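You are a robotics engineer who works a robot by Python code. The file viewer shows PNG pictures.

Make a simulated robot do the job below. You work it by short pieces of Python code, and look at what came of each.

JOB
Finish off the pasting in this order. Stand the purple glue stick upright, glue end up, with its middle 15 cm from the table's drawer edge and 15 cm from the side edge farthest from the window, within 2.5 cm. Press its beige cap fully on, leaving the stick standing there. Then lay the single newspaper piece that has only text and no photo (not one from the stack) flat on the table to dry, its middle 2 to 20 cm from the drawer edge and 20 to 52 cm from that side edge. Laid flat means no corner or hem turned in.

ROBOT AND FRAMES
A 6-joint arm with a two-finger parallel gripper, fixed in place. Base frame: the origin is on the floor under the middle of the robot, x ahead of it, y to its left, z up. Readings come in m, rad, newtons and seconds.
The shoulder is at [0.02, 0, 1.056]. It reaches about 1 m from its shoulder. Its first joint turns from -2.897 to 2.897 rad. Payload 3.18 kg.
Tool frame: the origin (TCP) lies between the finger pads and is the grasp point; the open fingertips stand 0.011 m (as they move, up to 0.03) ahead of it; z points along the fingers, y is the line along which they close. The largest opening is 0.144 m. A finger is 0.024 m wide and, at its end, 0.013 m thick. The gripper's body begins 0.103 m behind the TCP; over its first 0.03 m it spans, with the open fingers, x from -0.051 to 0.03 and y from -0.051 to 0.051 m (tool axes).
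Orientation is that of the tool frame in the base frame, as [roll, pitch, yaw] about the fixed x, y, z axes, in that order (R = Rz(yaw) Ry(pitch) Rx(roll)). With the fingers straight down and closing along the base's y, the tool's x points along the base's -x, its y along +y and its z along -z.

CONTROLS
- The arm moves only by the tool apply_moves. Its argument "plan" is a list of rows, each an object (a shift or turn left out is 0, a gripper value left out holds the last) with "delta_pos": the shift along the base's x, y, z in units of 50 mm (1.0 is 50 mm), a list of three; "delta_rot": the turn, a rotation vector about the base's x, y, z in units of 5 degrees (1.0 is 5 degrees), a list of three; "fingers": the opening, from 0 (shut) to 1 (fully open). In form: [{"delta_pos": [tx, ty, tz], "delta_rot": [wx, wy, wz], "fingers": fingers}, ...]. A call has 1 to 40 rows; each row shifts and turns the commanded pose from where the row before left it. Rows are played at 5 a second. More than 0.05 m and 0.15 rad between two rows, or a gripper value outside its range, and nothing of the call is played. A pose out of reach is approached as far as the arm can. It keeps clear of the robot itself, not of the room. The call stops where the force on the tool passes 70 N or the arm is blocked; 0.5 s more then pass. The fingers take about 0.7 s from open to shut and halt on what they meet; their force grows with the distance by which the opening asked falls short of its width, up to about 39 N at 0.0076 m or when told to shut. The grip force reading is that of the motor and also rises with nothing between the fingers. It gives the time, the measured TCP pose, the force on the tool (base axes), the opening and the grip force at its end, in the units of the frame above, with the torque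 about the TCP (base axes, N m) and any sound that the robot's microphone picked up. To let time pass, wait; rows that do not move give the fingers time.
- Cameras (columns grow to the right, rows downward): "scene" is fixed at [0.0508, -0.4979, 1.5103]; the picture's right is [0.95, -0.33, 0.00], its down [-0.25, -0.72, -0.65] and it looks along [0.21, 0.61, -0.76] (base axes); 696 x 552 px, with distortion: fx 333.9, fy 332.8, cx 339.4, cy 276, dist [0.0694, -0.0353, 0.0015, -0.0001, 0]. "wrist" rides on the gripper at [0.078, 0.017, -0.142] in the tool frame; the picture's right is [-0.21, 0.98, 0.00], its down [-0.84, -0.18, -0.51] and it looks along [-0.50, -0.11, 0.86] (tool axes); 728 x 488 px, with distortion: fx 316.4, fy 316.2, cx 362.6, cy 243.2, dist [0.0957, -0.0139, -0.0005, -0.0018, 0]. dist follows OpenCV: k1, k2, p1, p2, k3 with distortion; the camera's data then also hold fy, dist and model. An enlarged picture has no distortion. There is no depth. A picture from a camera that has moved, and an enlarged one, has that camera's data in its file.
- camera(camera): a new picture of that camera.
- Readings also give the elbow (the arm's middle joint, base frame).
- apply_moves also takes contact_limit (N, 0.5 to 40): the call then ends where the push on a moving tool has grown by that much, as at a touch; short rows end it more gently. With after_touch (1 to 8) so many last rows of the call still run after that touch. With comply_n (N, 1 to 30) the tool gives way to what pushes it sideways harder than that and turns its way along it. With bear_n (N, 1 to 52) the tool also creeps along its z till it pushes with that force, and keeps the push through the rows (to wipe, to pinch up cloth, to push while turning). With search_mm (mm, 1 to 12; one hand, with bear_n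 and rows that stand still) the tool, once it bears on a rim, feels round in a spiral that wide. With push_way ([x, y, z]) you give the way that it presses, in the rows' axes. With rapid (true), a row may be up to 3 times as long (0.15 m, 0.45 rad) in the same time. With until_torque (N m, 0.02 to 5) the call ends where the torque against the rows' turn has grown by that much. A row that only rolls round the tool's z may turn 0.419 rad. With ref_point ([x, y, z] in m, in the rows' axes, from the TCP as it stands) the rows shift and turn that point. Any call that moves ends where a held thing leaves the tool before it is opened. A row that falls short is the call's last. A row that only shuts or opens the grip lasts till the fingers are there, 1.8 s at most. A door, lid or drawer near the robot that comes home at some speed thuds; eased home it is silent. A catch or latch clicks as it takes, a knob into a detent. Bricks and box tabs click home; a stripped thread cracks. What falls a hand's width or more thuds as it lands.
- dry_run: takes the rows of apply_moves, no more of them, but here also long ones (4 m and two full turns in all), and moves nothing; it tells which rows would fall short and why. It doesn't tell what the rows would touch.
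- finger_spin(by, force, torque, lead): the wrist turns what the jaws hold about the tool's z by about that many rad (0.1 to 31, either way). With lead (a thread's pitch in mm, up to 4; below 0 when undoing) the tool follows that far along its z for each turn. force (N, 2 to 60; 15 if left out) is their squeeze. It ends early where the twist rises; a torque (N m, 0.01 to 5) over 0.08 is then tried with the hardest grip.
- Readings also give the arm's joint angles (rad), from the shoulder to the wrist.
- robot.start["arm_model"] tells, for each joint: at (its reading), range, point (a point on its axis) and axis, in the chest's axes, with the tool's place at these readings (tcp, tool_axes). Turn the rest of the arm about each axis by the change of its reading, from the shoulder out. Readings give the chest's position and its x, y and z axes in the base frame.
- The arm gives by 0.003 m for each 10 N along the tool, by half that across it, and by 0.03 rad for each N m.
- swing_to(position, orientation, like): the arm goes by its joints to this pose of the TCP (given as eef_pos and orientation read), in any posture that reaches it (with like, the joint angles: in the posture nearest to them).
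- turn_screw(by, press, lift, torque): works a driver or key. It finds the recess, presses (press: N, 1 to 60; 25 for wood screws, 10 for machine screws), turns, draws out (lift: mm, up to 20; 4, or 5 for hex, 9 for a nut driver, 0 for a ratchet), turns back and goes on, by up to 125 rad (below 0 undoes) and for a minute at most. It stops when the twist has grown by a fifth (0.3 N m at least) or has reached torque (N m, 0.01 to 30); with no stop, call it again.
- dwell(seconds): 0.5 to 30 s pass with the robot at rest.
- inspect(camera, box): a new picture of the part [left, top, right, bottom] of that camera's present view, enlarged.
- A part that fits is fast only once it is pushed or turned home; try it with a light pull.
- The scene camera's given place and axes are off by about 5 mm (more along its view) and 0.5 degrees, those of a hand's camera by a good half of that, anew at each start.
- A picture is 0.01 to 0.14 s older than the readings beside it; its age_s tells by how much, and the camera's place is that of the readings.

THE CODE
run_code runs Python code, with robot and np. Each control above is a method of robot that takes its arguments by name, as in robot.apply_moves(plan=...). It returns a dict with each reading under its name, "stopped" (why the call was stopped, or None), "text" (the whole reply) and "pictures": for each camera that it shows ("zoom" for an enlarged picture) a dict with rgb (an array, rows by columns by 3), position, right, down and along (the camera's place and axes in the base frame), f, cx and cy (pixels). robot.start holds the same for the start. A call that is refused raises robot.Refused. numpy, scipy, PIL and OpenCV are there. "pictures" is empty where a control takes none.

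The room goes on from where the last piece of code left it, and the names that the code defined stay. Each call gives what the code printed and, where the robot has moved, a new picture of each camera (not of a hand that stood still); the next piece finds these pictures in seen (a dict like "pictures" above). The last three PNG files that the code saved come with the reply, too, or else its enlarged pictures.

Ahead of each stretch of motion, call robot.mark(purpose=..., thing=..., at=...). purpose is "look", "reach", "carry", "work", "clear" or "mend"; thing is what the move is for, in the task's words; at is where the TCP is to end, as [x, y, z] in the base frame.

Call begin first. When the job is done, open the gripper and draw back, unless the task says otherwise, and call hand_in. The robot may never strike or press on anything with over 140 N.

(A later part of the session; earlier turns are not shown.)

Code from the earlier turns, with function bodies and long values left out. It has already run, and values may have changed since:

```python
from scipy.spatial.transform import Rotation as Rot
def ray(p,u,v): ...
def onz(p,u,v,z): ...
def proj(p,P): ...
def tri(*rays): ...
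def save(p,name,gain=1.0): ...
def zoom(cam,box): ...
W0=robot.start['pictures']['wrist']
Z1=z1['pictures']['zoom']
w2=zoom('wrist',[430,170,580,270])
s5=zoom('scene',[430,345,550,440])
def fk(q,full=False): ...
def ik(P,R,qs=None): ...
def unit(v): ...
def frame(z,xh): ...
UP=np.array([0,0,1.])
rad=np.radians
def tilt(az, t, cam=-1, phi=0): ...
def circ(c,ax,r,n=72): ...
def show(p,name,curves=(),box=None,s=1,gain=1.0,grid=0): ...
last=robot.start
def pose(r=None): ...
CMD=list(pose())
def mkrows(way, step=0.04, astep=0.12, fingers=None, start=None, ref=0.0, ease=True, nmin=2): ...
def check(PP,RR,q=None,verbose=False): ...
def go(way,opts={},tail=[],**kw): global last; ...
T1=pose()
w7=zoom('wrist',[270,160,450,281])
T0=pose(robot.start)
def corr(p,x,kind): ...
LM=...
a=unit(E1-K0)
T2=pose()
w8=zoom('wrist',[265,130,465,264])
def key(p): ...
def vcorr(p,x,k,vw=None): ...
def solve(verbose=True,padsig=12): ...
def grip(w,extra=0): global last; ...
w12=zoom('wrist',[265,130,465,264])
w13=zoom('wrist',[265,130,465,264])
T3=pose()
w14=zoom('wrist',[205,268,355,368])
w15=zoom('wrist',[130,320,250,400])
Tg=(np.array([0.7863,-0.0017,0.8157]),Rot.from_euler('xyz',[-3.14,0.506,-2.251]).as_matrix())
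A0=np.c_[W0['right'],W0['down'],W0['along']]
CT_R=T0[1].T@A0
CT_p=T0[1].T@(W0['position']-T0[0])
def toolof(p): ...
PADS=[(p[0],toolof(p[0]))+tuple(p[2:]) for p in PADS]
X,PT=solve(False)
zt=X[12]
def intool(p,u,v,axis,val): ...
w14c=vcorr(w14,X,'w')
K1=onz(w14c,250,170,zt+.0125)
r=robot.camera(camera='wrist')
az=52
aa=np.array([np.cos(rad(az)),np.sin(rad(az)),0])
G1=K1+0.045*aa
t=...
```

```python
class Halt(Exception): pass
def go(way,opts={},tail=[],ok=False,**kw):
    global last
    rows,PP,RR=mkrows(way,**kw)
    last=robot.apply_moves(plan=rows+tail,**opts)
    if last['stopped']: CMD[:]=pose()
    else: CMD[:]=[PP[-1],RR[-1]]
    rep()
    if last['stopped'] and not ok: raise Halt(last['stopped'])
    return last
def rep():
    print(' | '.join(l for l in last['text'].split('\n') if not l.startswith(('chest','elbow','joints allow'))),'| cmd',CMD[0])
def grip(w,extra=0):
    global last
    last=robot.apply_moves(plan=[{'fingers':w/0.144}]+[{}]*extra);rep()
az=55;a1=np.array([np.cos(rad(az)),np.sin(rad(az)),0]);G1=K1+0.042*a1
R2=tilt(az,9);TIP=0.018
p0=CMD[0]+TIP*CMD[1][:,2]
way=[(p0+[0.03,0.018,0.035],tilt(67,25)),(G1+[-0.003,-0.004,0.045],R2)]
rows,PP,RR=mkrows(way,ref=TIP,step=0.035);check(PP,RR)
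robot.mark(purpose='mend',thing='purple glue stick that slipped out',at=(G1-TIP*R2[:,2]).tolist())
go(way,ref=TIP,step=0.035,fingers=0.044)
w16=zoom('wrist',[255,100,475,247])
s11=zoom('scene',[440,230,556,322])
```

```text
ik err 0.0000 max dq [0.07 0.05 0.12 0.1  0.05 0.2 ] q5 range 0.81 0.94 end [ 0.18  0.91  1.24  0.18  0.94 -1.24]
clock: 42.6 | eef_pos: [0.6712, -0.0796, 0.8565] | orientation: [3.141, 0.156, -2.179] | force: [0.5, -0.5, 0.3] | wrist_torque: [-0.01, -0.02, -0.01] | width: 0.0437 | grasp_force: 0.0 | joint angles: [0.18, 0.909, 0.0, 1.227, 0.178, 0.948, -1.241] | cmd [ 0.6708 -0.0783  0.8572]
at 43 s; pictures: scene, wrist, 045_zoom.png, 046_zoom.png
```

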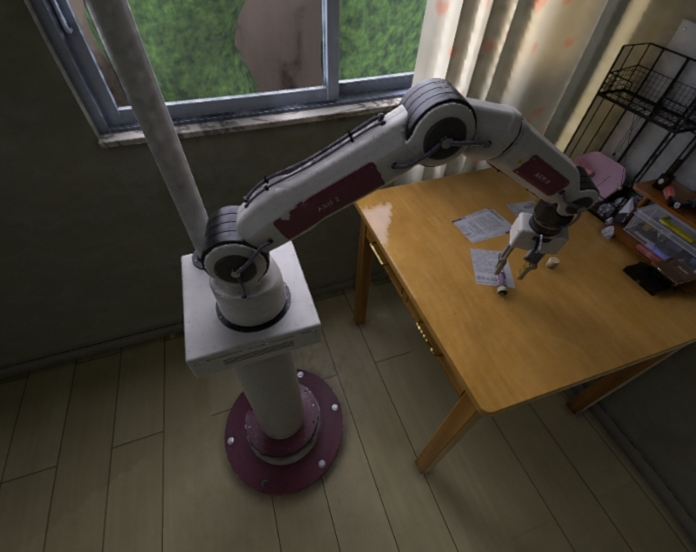

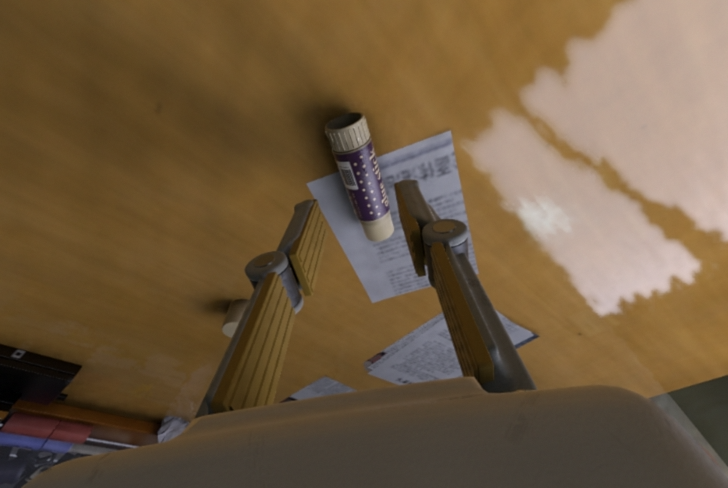

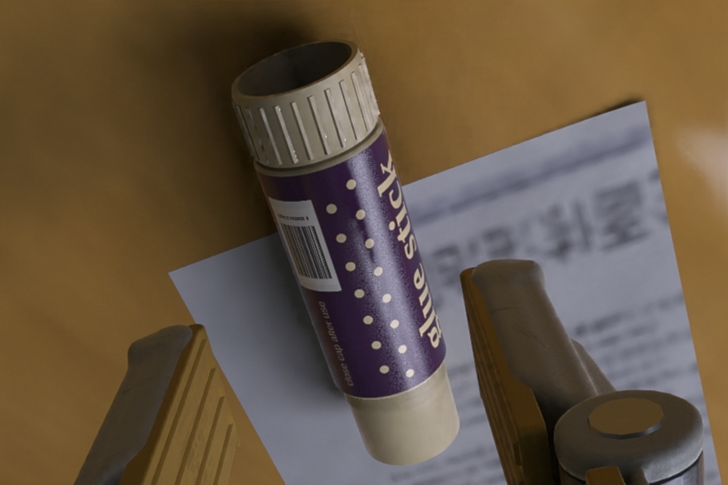

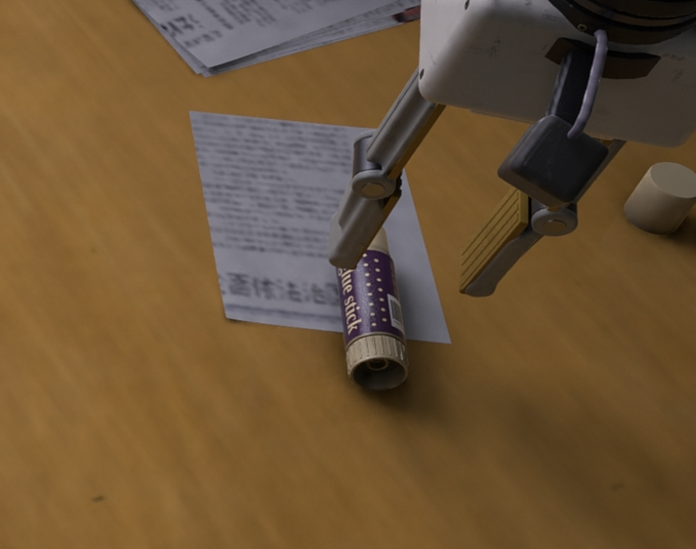

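```python
print([proj(corr(s11,X,'s'),PT[n]) for n in ('p1','p3','p4')])
LM['p3'][1].append((w16,'w',168,273));LM['p4'][1].append((w16,'w',646,100))
LM['knob2']=(0.0125,[(s11,'s',378,373),(w14,'w',250,170),(w16,'w',295,70)])
X,PT=solve(False);zt=X[12];K1=PT['knob2'];print(K1)
w16c=vcorr(w16,X,'w')
E1=onz(w16c,411,432,K1[2]);a1=unit(E1-K1);print(E1,np.degrees(np.arctan2(a1[1],a1[0])),np.linalg.norm(E1-K1))
show(w16c,'o1.png',[circ(K1,a1,.0118),circ(K1+.014*a1,a1,.0125),circ(K1+.064*a1,a1,.0125),circ(K1+.085*a1,a1,.0113)],[150,20,560,485],2,1.4)
T=toolof(w16);print(T[0],pose()[0],fk(np.array(last['joint angles']))[0])
def pads(T,w,tip=0.027):
    return [[T[0]+T[1]@np.array([x,s*w/2,z]) for x,z in ((.012,tip-.057),(.012,tip),(-.012,tip),(-.012,tip-.057))] for s in (1,-1)]
show(corr(s11,X,'s'),'o2.png',pads(pose(),0.0437),[300,150,600,400],3,1.5)
```

```text
[array([189.8553, 111.1295]), array([450.9374, 342.4874]), array([227.4141, 318.4268])]
scene [-0.0008 -0.0023  0.0053] [ 0.2299  0.1637 -0.6886] wrist [0.0003 0.002  0.0034] [-0.1477  0.1058  0.0021] zt,tip,len,hw [0.7817 0.0292 0.0588 0.012 ] sd [0.0011 0.0017 0.0014 0.0005] cost 18.587242024601565
[array([ 0.0001,  0.0001,  0.0001,  0.0012, -0.0029,  0.0009]), array([ 0.0003, -0.0002,  0.0004, -0.0004, -0.0006,  0.0003]), array([-0.0004,  0.0002, -0.0001,  0.0006,  0.0008, -0.0003]), array([ 0.    , -0.0008,  0.0003,  0.0004,  0.0011,  0.0004]), array([-0.    , -0.0002, -0.0002,  0.0005, -0.0003, -0.001 ]), array([ 0.0002,  0.0007, -0.0004, -0.0019, -0.0012, -0.0013]), array([-0.0001,  0.0001, -0.0002, -0.0008,  0.0005,  0.0008])]
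[ 0.6523 -0.1057  0.794 ]
[ 0.6957 -0.0329  0.794 ] 59.21725536066937 0.0847312960087535
[ 0.6721 -0.0784  0.8586] [ 0.6712 -0.0796  0.8565] [ 0.6723 -0.0784  0.8578]
at 43 s; pictures: o1.png, o2.png
```

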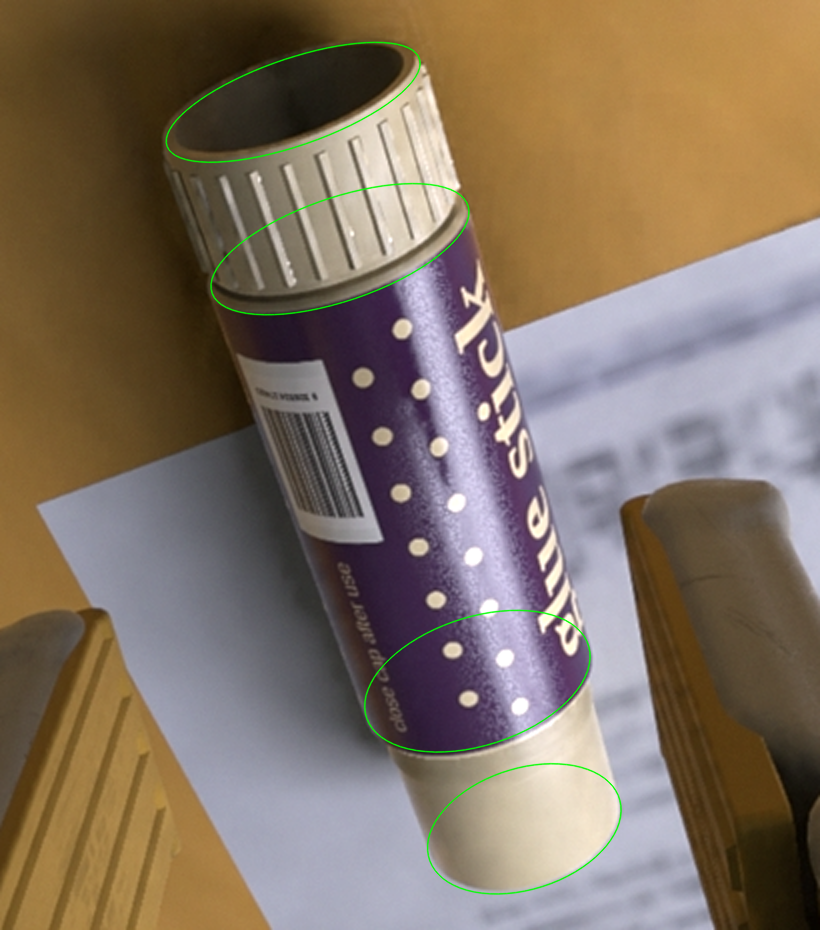

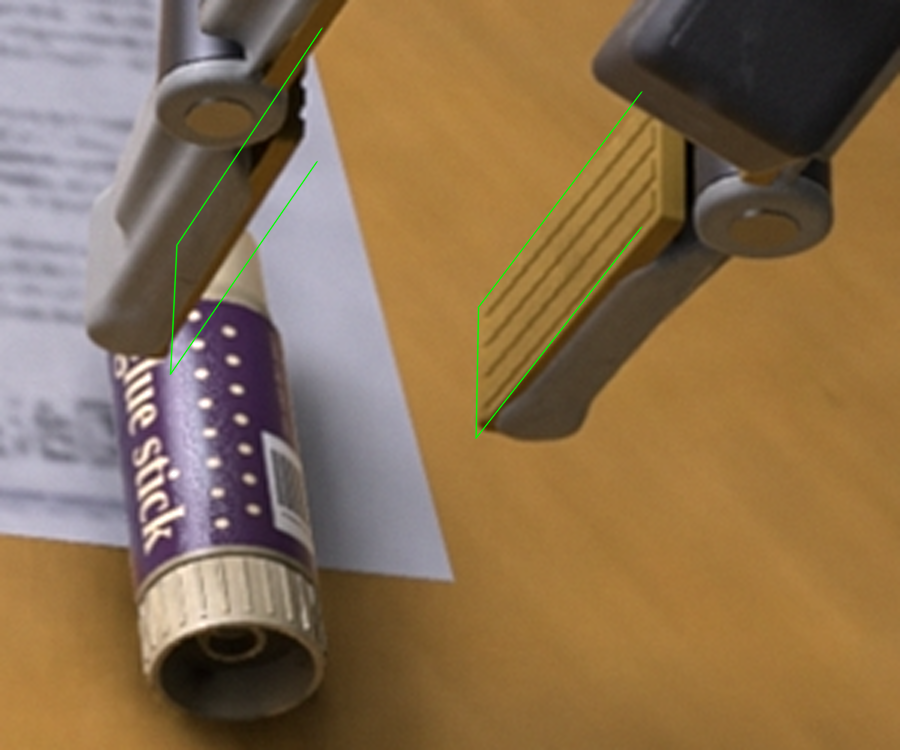

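```python
G1=K1+0.042*a1;R2=tilt(59.2,10)
rows,PP,RR=mkrows([(G1+0.003*UP,R2)],ref=TIP,step=0.02);check(PP,RR)
robot.mark(purpose='mend',thing='purple glue stick that slipped out',at=(G1-TIP*R2[:,2]).tolist())
go([(G1+0.003*UP,R2)],ref=TIP,step=0.02)
go([(G1-0.007*UP,R2)],ref=TIP,opts={'contact_limit':2.5},ease=False,nmin=8,ok=True)
w17=zoom('wrist',[255,120,475,267]);print(toolof(w17)[0],fk(np.array(last['joint angles']))[0])
s12=zoom('scene',[440,230,556,322])
```

```text
ik err 0.0000 max dq [0.   0.02 0.   0.01 0.02 0.03] q5 range 0.88 0.94 end [ 0.18  0.97  1.24  0.21  0.88 -1.34]
clock: 44.0 | eef_pos: [0.6712, -0.0727, 0.8143] | orientation: [-3.141, 0.177, -2.109] | force: [-0.1, 0.0, 0.0] | wrist_torque: [0.01, 0.01, -0.01] | width: 0.0437 | grasp_force: 0.0 | joint angles: [0.176, 0.967, 0.0, 1.251, 0.215, 0.869, -1.344] | cmd [ 0.6722 -0.0723  0.8147]
clock: 45.5 | eef_pos: [0.6731, -0.0731, 0.8133] | orientation: [-3.141, 0.177, -2.109] | force: [0.3, 0.4, 1.3] | wrist_torque: [0.01, 0.01, -0.02] | width: 0.0437 | grasp_force: 0.0 | joint angles: [0.176, 0.972, 0.0, 1.248, 0.216, 0.869, -1.344] | stopped in row 5: the force on the tool changed by as much as was asked; the commanded pose now lies on the row's line, as far along as the tool got | cmd [ 0.6731 -0.0731  0.8133]
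[ 0.672  -0.0709  0.8132] [ 0.6724 -0.0704  0.8122]
at 45 s; pictures: scene, wrist, 050_zoom.png, 051_zoom.png
```

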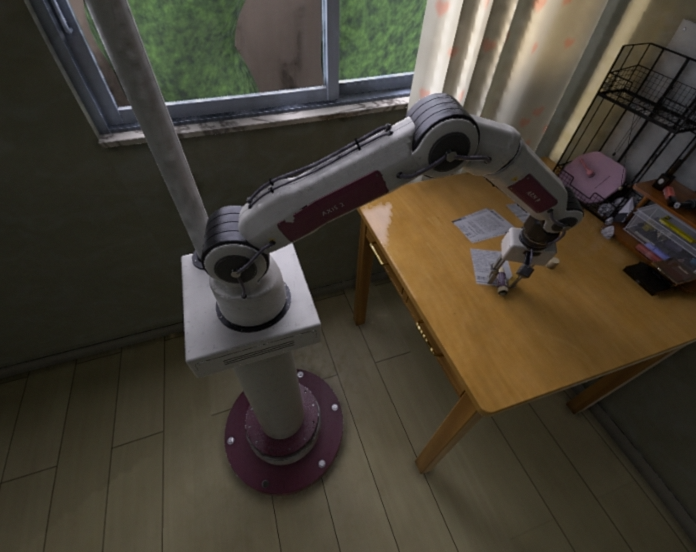

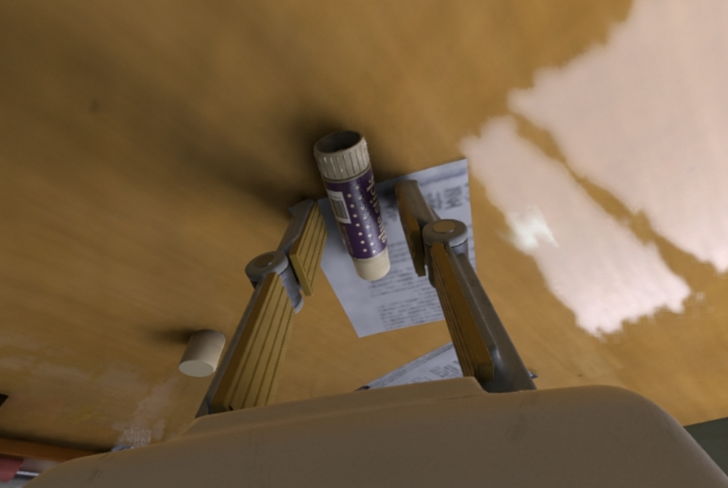

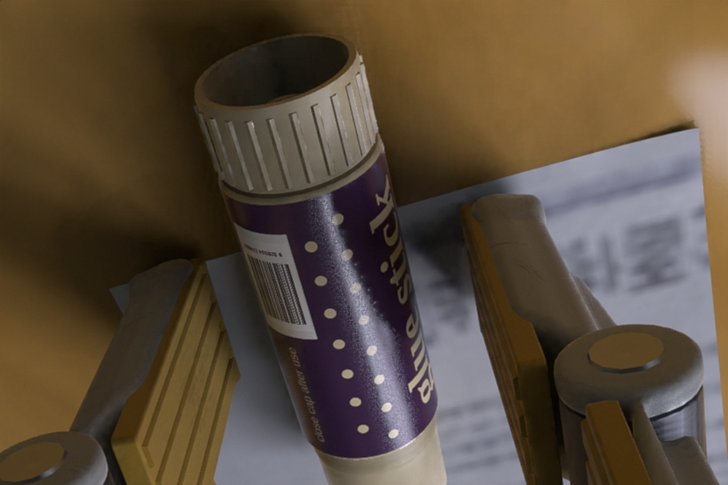

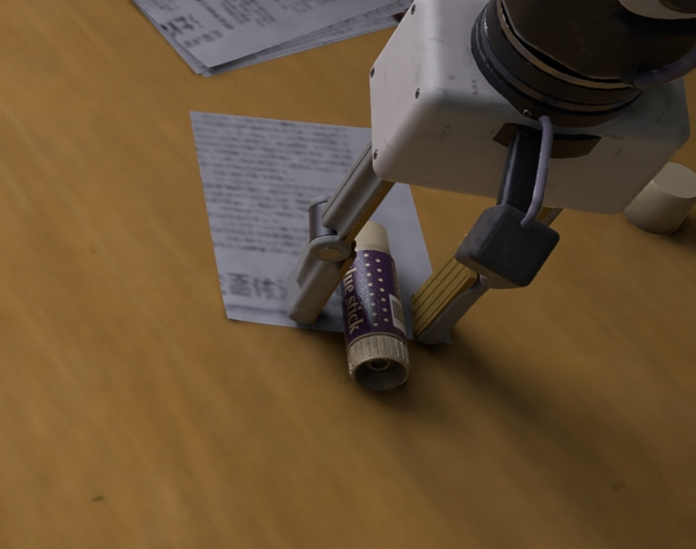

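```python
CMD[:]=[np.array([0.6722,-0.0722,0.8125]),R2]
def rel(d,**kw):
    return go([(CMD[0]+np.array(d,float),CMD[1])],**kw)
rel([0,0,0.0015],ease=False,nmin=1)
grip(0.018)
w18=zoom('wrist',[255,120,475,267]);print(toolof(w18)[0],fk(np.array(last['joint angles']))[0])
ZG=(CMD[0]+TIP*CMD[1][:,2])[2]
AZ=74;L=np.array([0.515,-0.175,ZG]);RL=tilt(AZ,10)
p0=CMD[0]+TIP*CMD[1][:,2]
robot.mark(purpose='carry',thing='purple glue stick, nearer so it can be gripped for standing',at=(L-TIP*RL[:,2]).tolist())
way=[(p0+[-0.004,-0.003,0.018],R2),((p0+L)/2+[0,0,0.026],tilt(67,10)),(L+[0.008,0.005,0.018],RL),(L+[0,0,0.004],RL)]
rows,PP,RR=mkrows(way,ref=TIP,step=0.02);check(PP,RR)
go(way,ref=TIP,step=0.02)
w19=zoom('wrist',[255,120,475,267]);print(toolof(w19)[0],fk(np.array(last['joint angles']))[0])
```

```text
clock: 46.1 | eef_pos: [0.6729, -0.0727, 0.8135] | orientation: [-3.139, 0.177, -2.109] | force: [-0.5, 0.4, -0.7] | wrist_torque: [0.0, -0.03, -0.01] | width: 0.0437 | grasp_force: 0.2 | joint angles: [0.176, 0.972, 0.0, 1.244, 0.215, 0.873, -1.344] | cmd [ 0.6722 -0.0722  0.814 ]
clock: 47.9 | eef_pos: [0.6727, -0.0726, 0.8132] | orientation: [-3.141, 0.177, -2.109] | force: [0.2, 0.5, 0.4] | mean force: [0.06, 0.09, -0.07] | wrist_torque: [0.01, 0.0, 0.0] | width: 0.0249 | grasp_force: 23.0 | joint angles: [0.176, 0.972, 0.0, 1.244, 0.215, 0.871, -1.344] | cmd [ 0.6722 -0.0722  0.814 ]
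[ 0.6726 -0.0711  0.8137] [ 0.6736 -0.0707  0.8133]
ik err 0.0000 max dq [0.03 0.03 0.07 0.01 0.02 0.07] q5 range 0.71 0.9 end [ 0.44  0.74  1.74  0.27  0.71 -1.93]
clock: 51.0 | eef_pos: [0.5137, -0.1782, 0.8172] | orientation: [-3.141, 0.175, -1.851] | force: [0.1, -0.3, 0.2] | wrist_torque: [0.02, 0.01, 0.01] | width: 0.0249 | grasp_force: 22.9 | joint angles: [0.433, 0.74, 0.0, 1.744, 0.269, 0.703, -1.932] | cmd [ 0.5141 -0.178   0.818 ]
[ 0.5138 -0.1767  0.8179] [ 0.5136 -0.1764  0.8167]
at 51 s; pictures: scene, wrist, 055_zoom.png, 057_zoom.png
```

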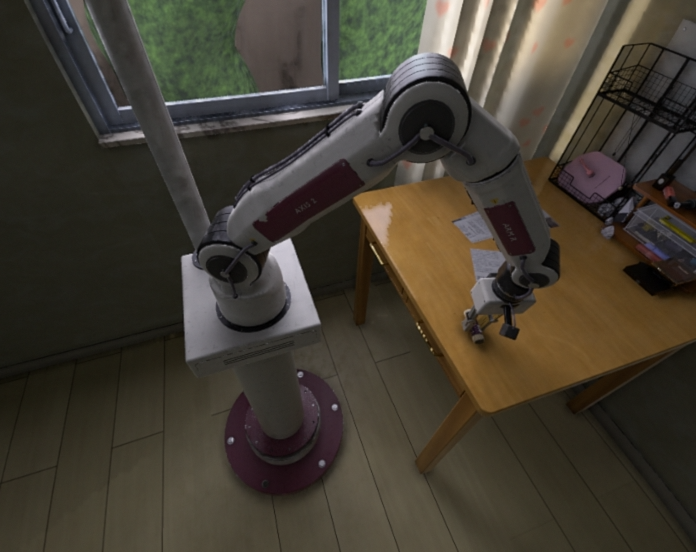

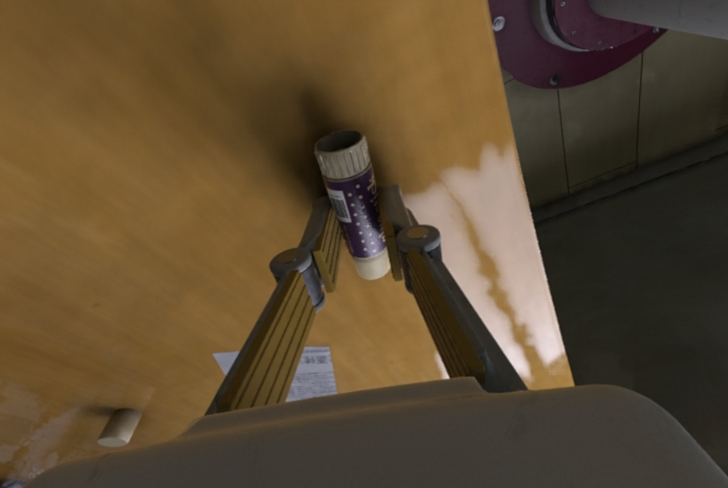

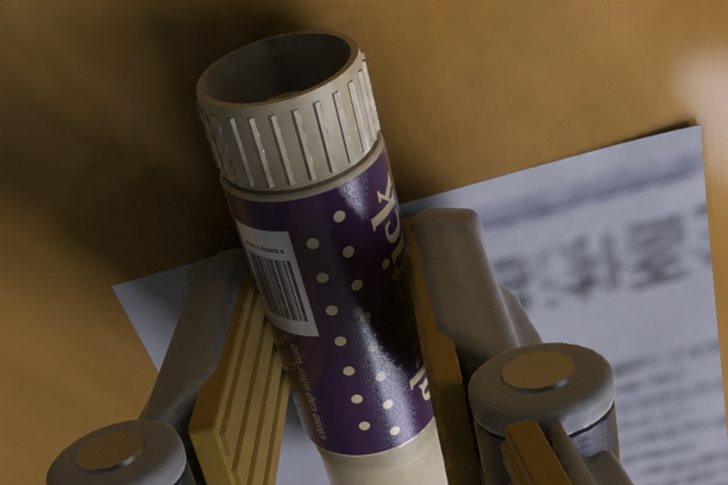

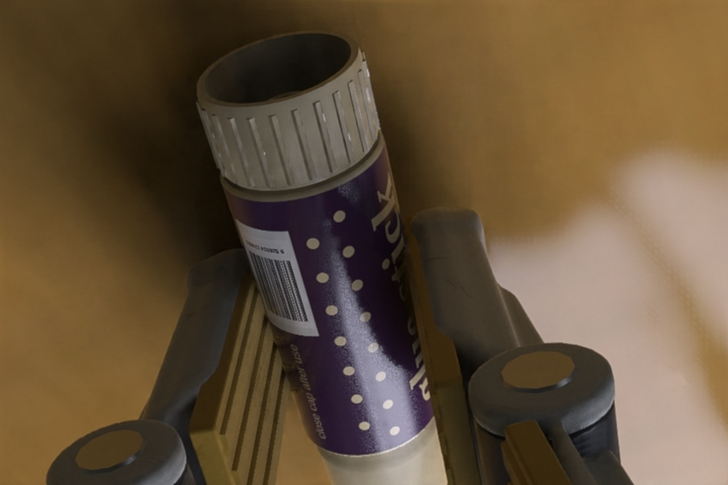

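```python
go([(L-0.003*UP,RL)],ref=TIP,opts={'contact_limit':2.0},ease=False,nmin=6,ok=True)
print(fk(np.array(last['joint angles']))[0])
R3=tilt(AZ,-30);TIP=0.022
G2=np.array([L[0],L[1],0.7945])
robot.mark(purpose='reach',thing='purple glue stick, gripped anew for standing it up',at=(G2-TIP*R3[:,2]).tolist())
zc=fk(np.array(last['joint angles']))[0][2]+0.0005
CMD[:]=[np.array([0.5141,-0.178,zc]),RL]
rows,PP,RR=mkrows([(G2+0.002*UP,R3)],ref=TIP);check(PP,RR)
print([round(P[2]-(0.029*-R[2,2]+0.012*abs(R[2,0])),4) for P,R in zip(PP,RR)])
```

```text
clock: 52.7 | eef_pos: [0.5144, -0.1786, 0.8107] | orientation: [-3.141, 0.175, -1.851] | force: [0.2, -0.6, 0.9] | wrist_torque: [-0.02, 0.01, 0.02] | width: 0.0249 | grasp_force: 23.2 | joint angles: [0.433, 0.747, 0.0, 1.742, 0.271, 0.696, -1.934] | stopped in row 6: the force on the tool changed by as much as was asked; the commanded pose now lies on the row's line, as far along as the tool got | cmd [ 0.5144 -0.1786  0.8107]
[ 0.5147 -0.1769  0.8134]
ik err 0.0000 max dq [0.06 0.03 0.01 0.19 0.06 0.21] q5 range 0.65 0.86 end [ 0.07  0.81  1.72 -0.7   0.86 -0.83]
[np.float64(0.7833), np.float64(0.7839), np.float64(0.7853), np.float64(0.786), np.float64(0.7854), np.float64(0.7849), np.float64(0.7846), np.float64(0.7845), np.float64(0.7844)]
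at 53 s; pictures: scene, wrist
```

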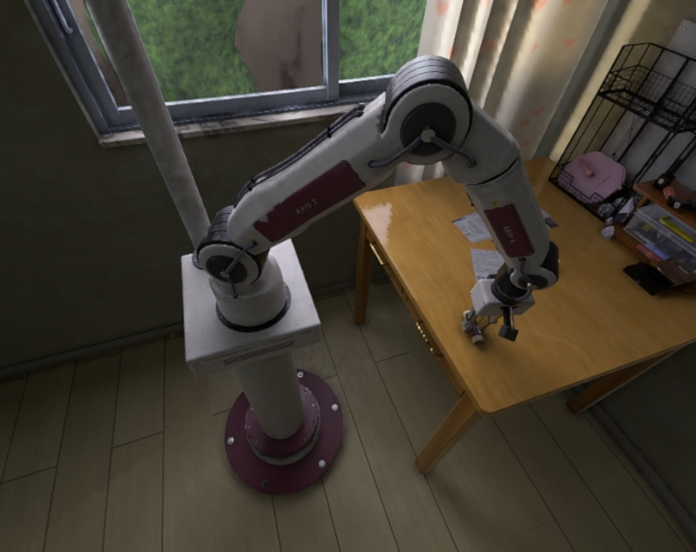

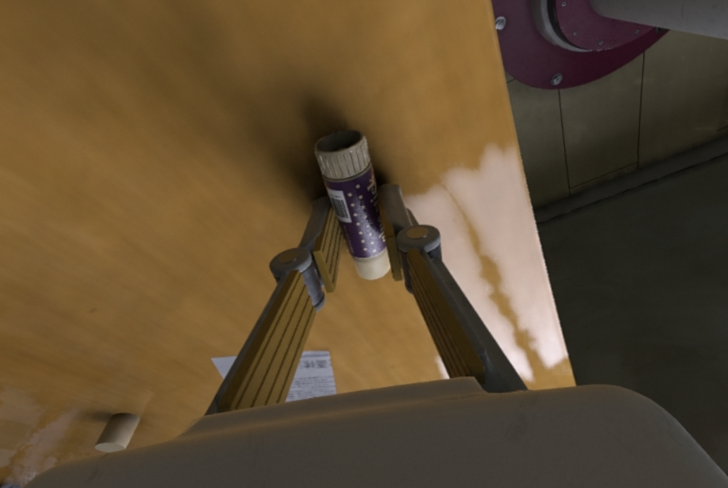

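```python
print(toolof(seen['wrist'])[0])
CMD[0][2]=0.8128
grip(0.035)
go([(G2+0.002*UP,R3)],ref=TIP)
print(fk(np.array(last['joint angles']))[0])
go([(G2-0.005*UP,R3)],ref=TIP,opts={'contact_limit':2.0},ease=False,nmin=7,ok=True)
w20=zoom('wrist',[255,130,475,330]);print(toolof(w20)[0],fk(np.array(last['joint angles']))[0])
s13=zoom('scene',[420,275,536,367])
```

```text
[ 0.5141 -0.1777  0.8147]
clock: 53.5 | eef_pos: [0.5132, -0.1784, 0.8124] | orientation: [-3.141, 0.175, -1.851] | force: [-0.2, 0.3, 0.8] | mean force: [0.04, -0.18, 0.0] | wrist_torque: [0.0, 0.01, -0.01] | width: 0.0344 | grasp_force: 0.1 | joint angles: [0.435, 0.747, 0.0, 1.742, 0.271, 0.696, -1.936] | cmd [ 0.5141 -0.178   0.8128]
clock: 55.6 | eef_pos: [0.5171, -0.1645, 0.8177] | orientation: [-3.14, -0.517, -1.857] | force: [-0.1, 0.5, 0.8] | wrist_torque: [-0.02, 0.01, 0.03] | width: 0.0344 | grasp_force: 0.1 | joint angles: [0.07, 0.806, 0.0, 1.721, -0.693, 0.862, -0.831] | cmd [ 0.518  -0.1644  0.8156]
[ 0.5186 -0.163   0.8177]
clock: 57.4 | eef_pos: [0.5188, -0.1642, 0.8122] | orientation: [-3.14, -0.521, -1.854] | force: [-0.4, 0.4, 0.4] | wrist_torque: [-0.02, 0.04, 0.02] | width: 0.0344 | grasp_force: 0.1 | joint angles: [0.07, 0.817, 0.0, 1.719, -0.696, 0.857, -0.824] | stopped in row 7: the force on the tool changed by as much as was asked; the commanded pose now lies on the row's line, as far along as the tool got | cmd [ 0.5188 -0.1642  0.8122]
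[ 0.5187 -0.1629  0.8116] [ 0.5184 -0.1629  0.8123]
at 57 s; pictures: scene, wrist, 064_zoom.png, 065_zoom.png
```

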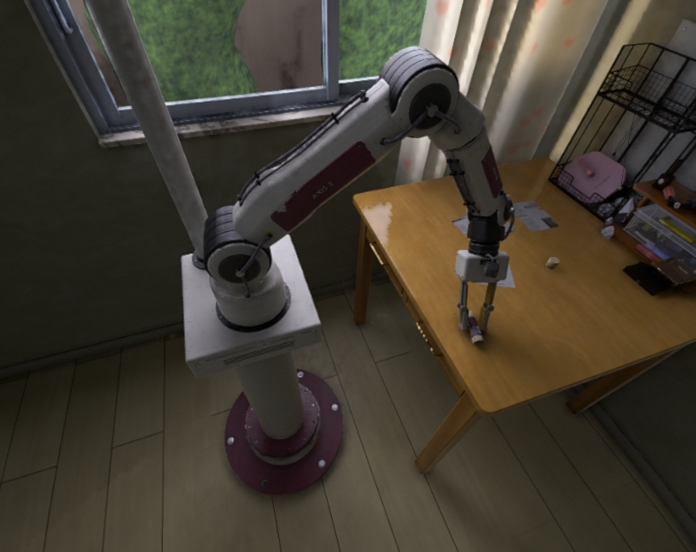

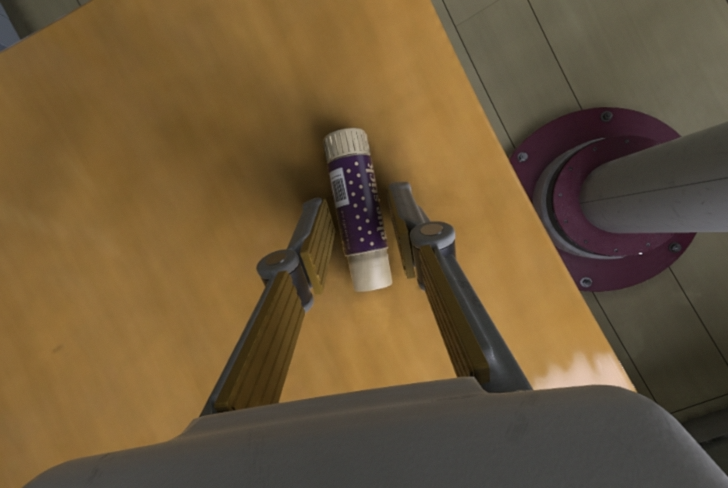

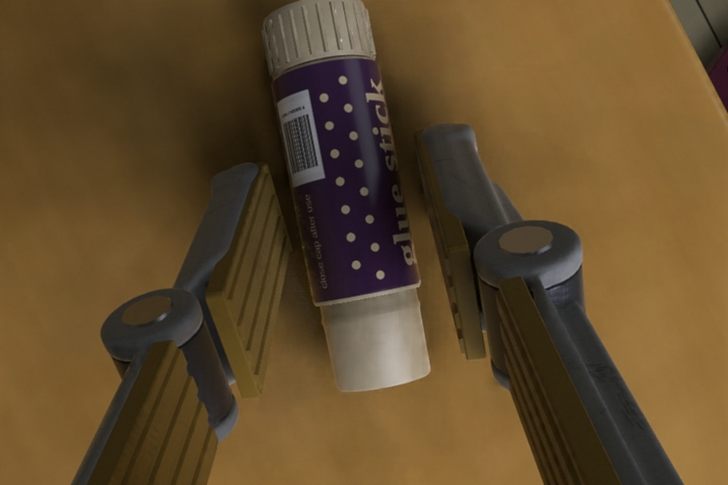

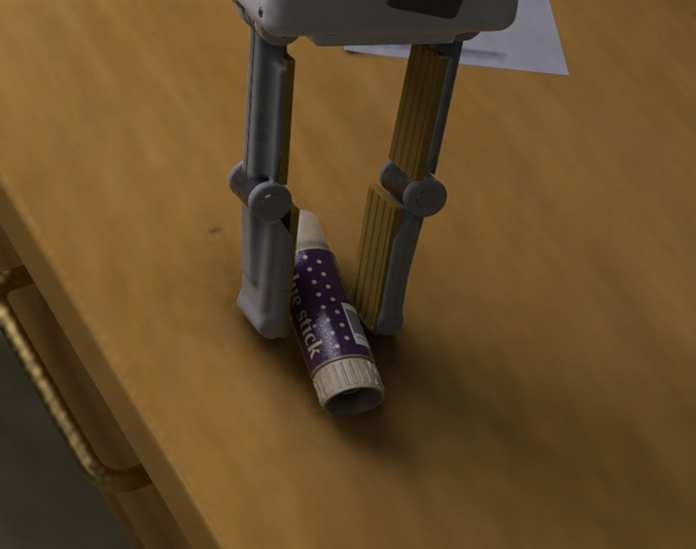

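```python
CMD[:]=[np.array([0.518,-0.1642,0.812]),R3]
grip(0.018)
W5=robot.camera(camera='wrist')['pictures']['wrist']
w21=zoom('wrist',[225,115,495,296])
w22=zoom('wrist',[0,0,150,100])
w23=zoom('wrist',[400,0,640,161])
Wc=corr(W5,X,'w')
for uv in [(0,53),(88,0),(433,0),(510,165),(580,290),(633,385)]: print(uv,onz(Wc,*uv,zt))
print('scene',onz(corr(s5,X,'s'),72,0,zt),onz(corr(s5,X,'s'),290,345,zt),onz(corr(s5,X,'s'),390,385,zt),onz(corr(s5,X,'s'),690,268,zt))
print(toolof(w21)[0],fk(np.array(last['joint angles']))[0])
```

```text
clock: 58.4 | eef_pos: [0.5187, -0.1642, 0.8121] | orientation: [-3.14, -0.521, -1.853] | force: [-0.2, -0.2, -0.7] | mean force: [0.03, -0.21, 0.16] | wrist_torque: [0.03, 0.05, -0.01] | width: 0.0254 | grasp_force: 26.9 | joint angles: [0.07, 0.817, 0.0, 1.721, -0.696, 0.857, -0.824] | cmd [ 0.518  -0.1642  0.812 ]
(0, 53) [ 0.6648 -0.3558  0.7817]
(88, 0) [ 0.6024 -0.3571  0.7817]
(433, 0) [ 0.4279 -0.2601  0.7817]
(510, 165) [ 0.4293 -0.1606  0.7817]
(580, 290) [ 0.428  -0.0831  0.7817]
(633, 385) [ 0.4284 -0.0286  0.7817]
scene [ 0.4217 -0.1869  0.7817] [ 0.426  -0.3399  0.7817] [ 0.4526 -0.3641  0.7817] [ 0.5883 -0.3632  0.7817]
[ 0.5185 -0.1629  0.8115] [ 0.5174 -0.1628  0.8119]
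at 58 s; pictures: scene, wrist, 069_zoom.png, 070_zoom.png, 071_zoom.png
```

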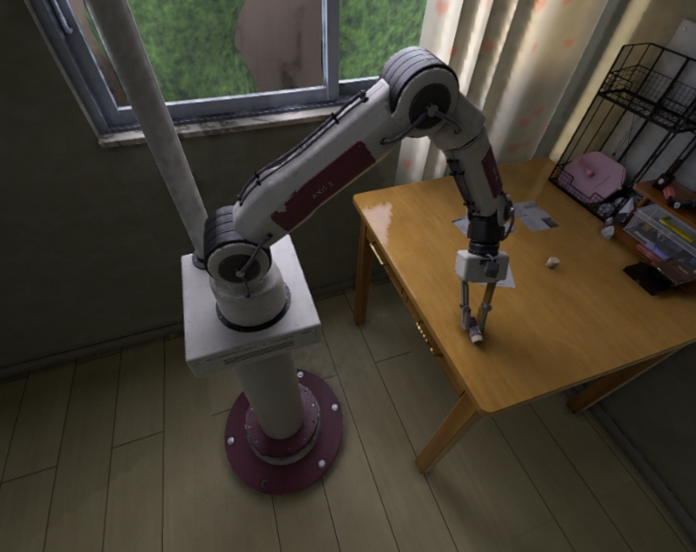

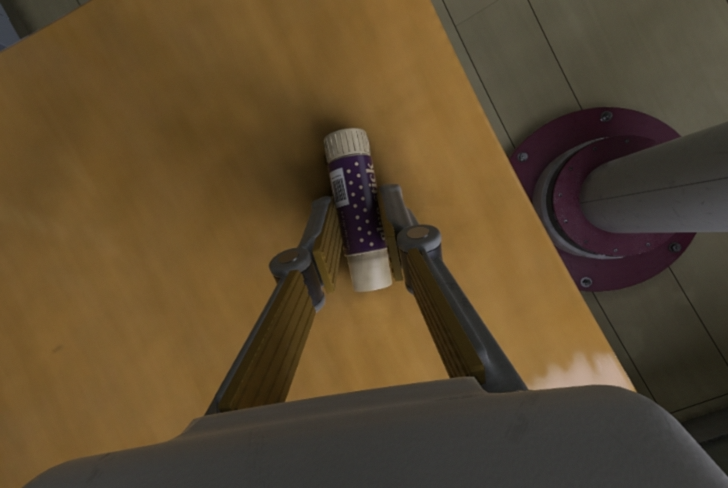

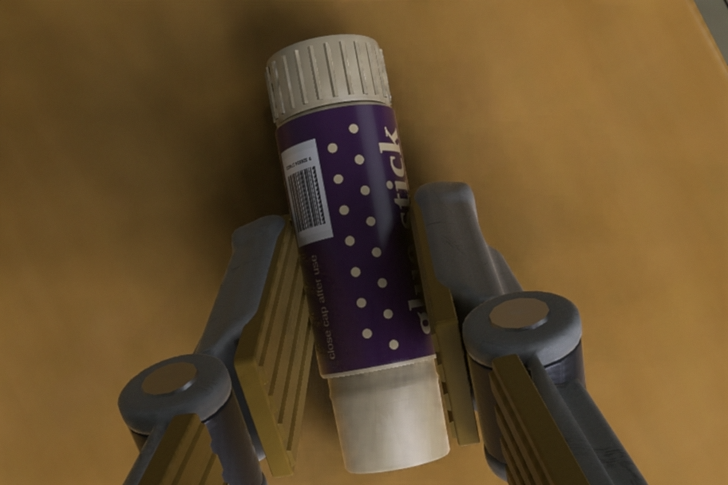

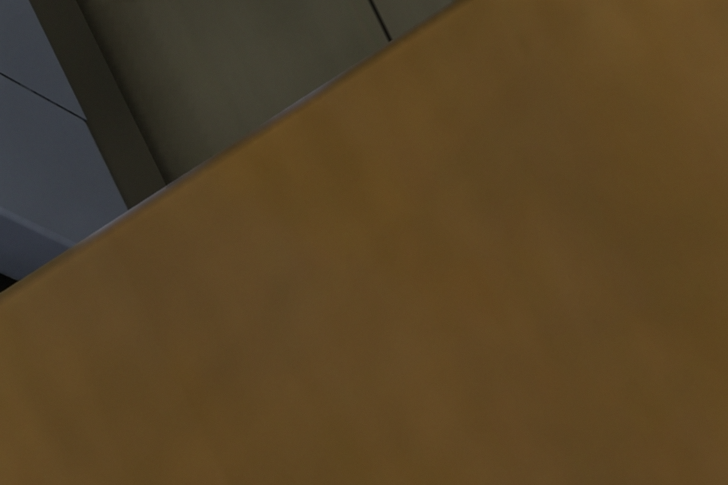

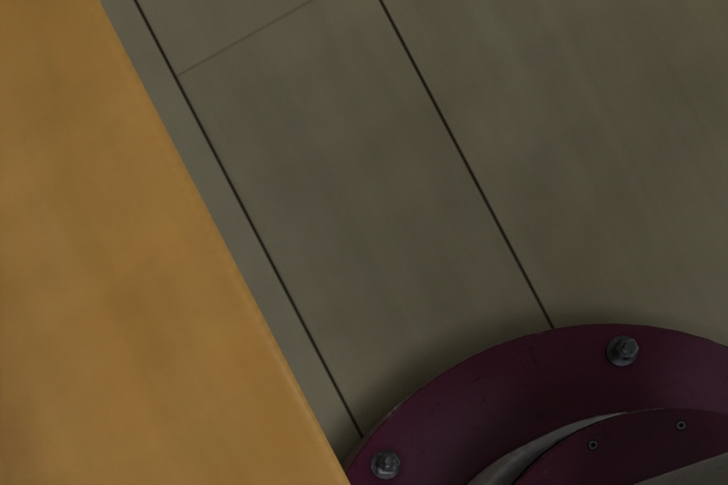

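```python
T=toolof(w21);at_=np.array([-np.cos(rad(30)),0,-np.sin(rad(30))]);TIP=0.0202
def stickcurves(K,aa): return [circ(K,aa,.0118),circ(K+.014*aa,aa,.0125),circ(K+.0645*aa,aa,.0125),circ(K+.085*aa,aa,.0113)]
Kt=np.array([0,0,TIP])-0.043*at_
show(corr(w21,X,'w'),'o1.png',stickcurves(T[0]+T[1]@Kt,T[1]@at_),[200,0,560,485],2,1.4)
XY=np.array([0.577,-0.209]);ST=np.r_[XY,zt+0.043]
p0=CMD[0]+TIP*CMD[1][:,2]
for azs in (15,18,22):
    R4=tilt(azs,60)
    way=[(p0+0.025*UP,R3),(p0*0.6+ST*0.4+[0,0,0.052],tilt(50,10)),(ST+0.022*UP,R4),(ST+0.006*UP,R4)]
    rows,PP,RR=mkrows(way,ref=TIP,step=0.018,astep=0.11);check(PP,RR);print(len(rows),robot.dry_run(plan=rows)['text'])
print([round((P+R@Kt)[2]-zt,3) for P,R in zip(PP,RR)])
print([round((P+R@CT_p)[2]-zt,3) for P,R in zip(PP,RR)],PP[-1]+RR[-1]@CT_p)
```

```text
ik err 0.0000 max dq [0.05 0.04 0.05 0.22 0.1  0.18] q5 range 0.59 0.94 end [ 0.71  0.82  2.12  2.05  0.94 -2.94]
22 every row is in reach
ik err 0.0000 max dq [0.05 0.04 0.05 0.22 0.1  0.19] q5 range 0.61 0.95 end [ 0.73  0.83  2.08  1.96  0.95 -2.9 ]
21 every row is in reach
ik err 0.0000 max dq [0.05 0.04 0.05 0.2  0.09 0.17] q5 range 0.64 0.95 end [ 0.75  0.85  2.03  1.85  0.95 -2.85]
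21 every row is in reach
[np.float64(0.013), np.float64(0.019), np.float64(0.033), np.float64(0.041), np.float64(0.045), np.float64(0.049), np.float64(0.051), np.float64(0.052), np.float64(0.052), np.float64(0.051), np.float64(0.049), np.float64(0.046), np.float64(0.043), np.float64(0.04), np.float64(0.037), np.float64(0.034), np.float64(0.031), np.float64(0.028), np.float64(0.025), np.float64(0.022), np.float64(0.013), np.float64(0.006)]
[np.float64(0.192), np.float64(0.198), np.float64(0.212), np.float64(0.223), np.float64(0.23), np.float64(0.235), np.float64(0.238), np.float64(0.238), np.float64(0.235), np.float64(0.23), np.float64(0.221), np.float64(0.21), np.float64(0.198), np.float64(0.184), np.float64(0.169), np.float64(0.153), np.float64(0.136), np.float64(0.118), np.float64(0.1), np.float64(0.081), np.float64(0.069), np.float64(0.062)] [ 0.4044 -0.2597  0.8437]
at 58 s; pictures: scene, wrist, o1.png
```

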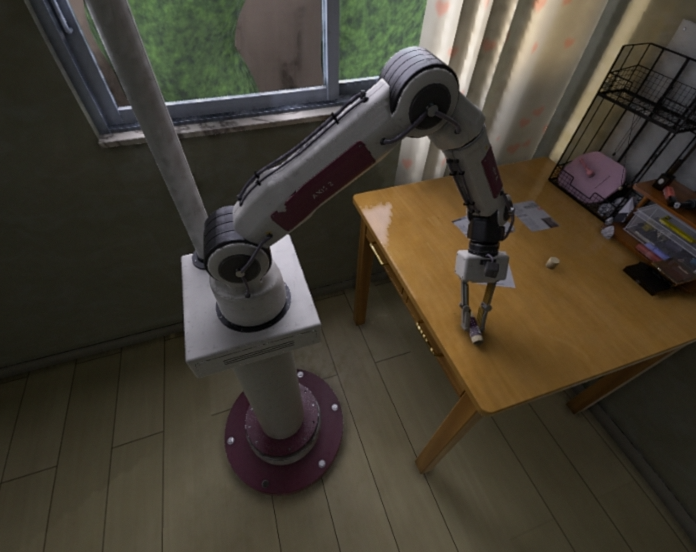

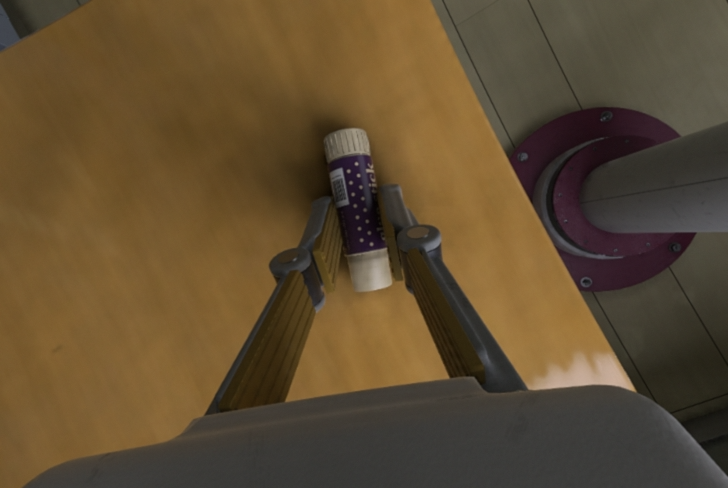

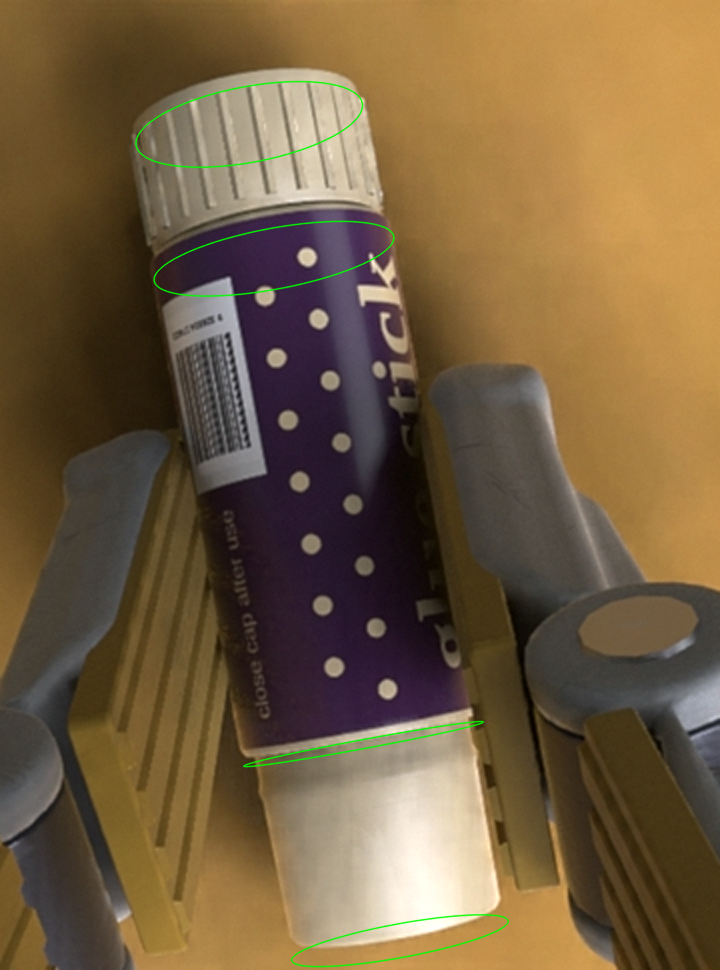

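```python
R4=tilt(17,60);ST=np.r_[XY,zt+0.044]
way=[(p0+0.022*UP,R3),(p0*0.6+ST*0.4+[0,0,0.040],tilt(50,10)),(ST+0.018*UP,R4),(ST+0.005*UP,R4)]
rows,PP,RR=mkrows(way,ref=TIP,step=0.016,astep=0.10);check(PP,RR)
robot.mark(purpose='carry',thing='purple glue stick',at=(ST-TIP*R4[:,2]).tolist())
go(way,ref=TIP,step=0.016,astep=0.10)
w24=zoom('wrist',[195,95,525,316]);print(toolof(w24)[0],fk(np.array(last['joint angles']))[0])
s14=zoom('scene',[455,280,571,372])
```

```text
ik err 0.0000 max dq [0.05 0.03 0.04 0.2  0.09 0.17] q5 range 0.59 0.94 end [ 0.72  0.83  2.09  1.99  0.94 -2.91]
clock: 63.5 | eef_pos: [0.5598, -0.2137, 0.8406] | orientation: [3.139, 1.045, -2.853] | force: [-0.7, 0.1, -0.8] | wrist_torque: [0.03, 0.02, 0.03] | width: 0.0254 | grasp_force: 27.0 | joint angles: [0.719, 0.827, 0.0, 2.094, 2.0, 0.939, -2.908] | cmd [ 0.5603 -0.2141  0.8408]
[ 0.5598 -0.2149  0.8409] [ 0.5612 -0.2127  0.8413]
at 64 s; pictures: scene, wrist, 078_zoom.png, 079_zoom.png
```

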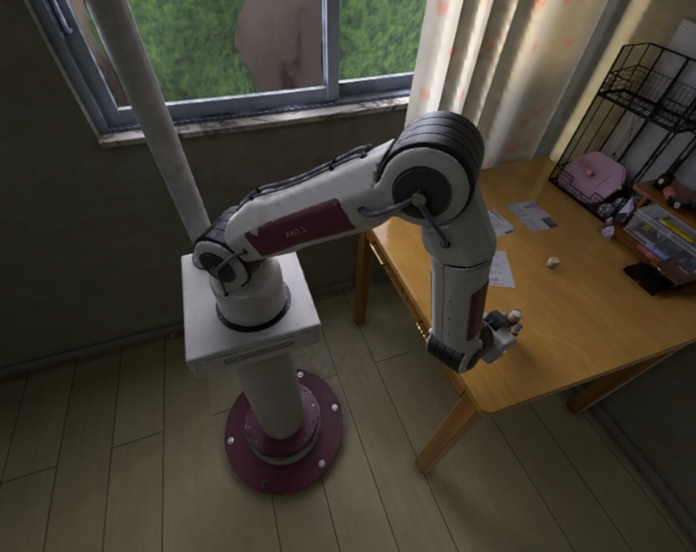

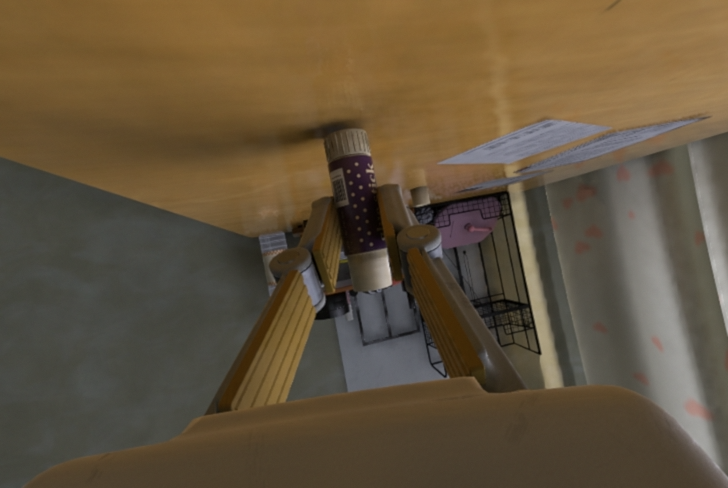

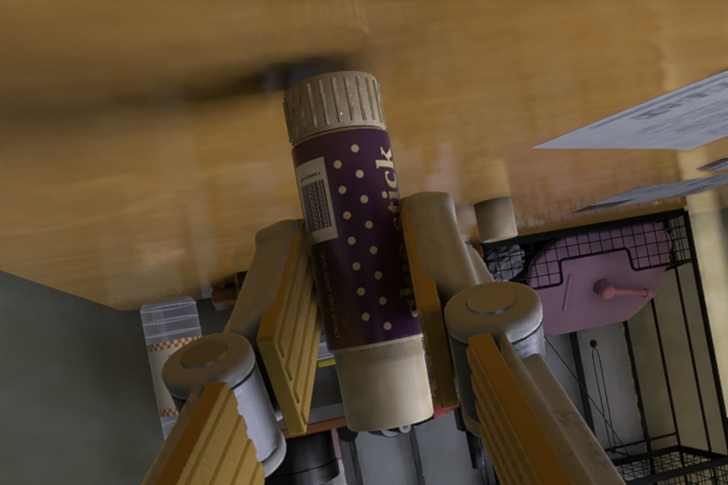

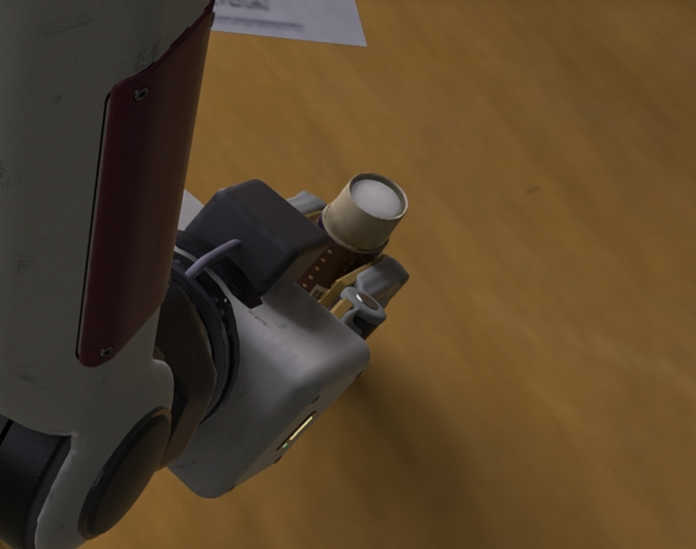

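```python
go([(ST-0.004*UP,R4)],ref=TIP,opts={'contact_limit':2.0},ease=False,nmin=8,ok=True)
print(fk(np.array(last['joint angles']))[0])
if last['stopped']:
    robot.mark(purpose='clear',thing='purple glue stick',at=(CMD[0]-0.05*R4[:,2]).tolist())
    grip(0.05)
w25=zoom('wrist',[195,95,525,316]);print(toolof(w25)[0],fk(np.array(last['joint angles']))[0])
s15=zoom('scene',[455,280,571,372])
```

```text
clock: 65.6 | eef_pos: [0.5601, -0.2141, 0.8363] | orientation: [3.14, 1.046, -2.85] | force: [-1.1, 0.3, 0.8] | wrist_torque: [0.0, -0.03, 0.01] | width: 0.0254 | grasp_force: 26.4 | joint angles: [0.721, 0.841, 0.0, 2.091, 2.007, 0.948, -2.922] | stopped in row 8: the force on the tool changed by as much as was asked; the commanded pose now lies on the row's line, as far along as the tool got | cmd [ 0.5601 -0.2141  0.8363]
[ 0.5611 -0.2132  0.8367]
clock: 66.3 | eef_pos: [0.5601, -0.214, 0.8362] | orientation: [3.14, 1.046, -2.85] | force: [-0.6, 0.8, 0.2] | mean force: [0.26, -0.06, -0.08] | wrist_torque: [0.02, 0.0, -0.02] | width: 0.0496 | grasp_force: 0.1 | joint angles: [0.721, 0.843, 0.0, 2.091, 2.007, 0.948, -2.922] | cmd [ 0.5601 -0.2141  0.8363]
[ 0.5601 -0.2149  0.8372] [ 0.5607 -0.2129  0.8356]
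at 66 s; pictures: scene, wrist, 083_zoom.png, 084_zoom.png
```

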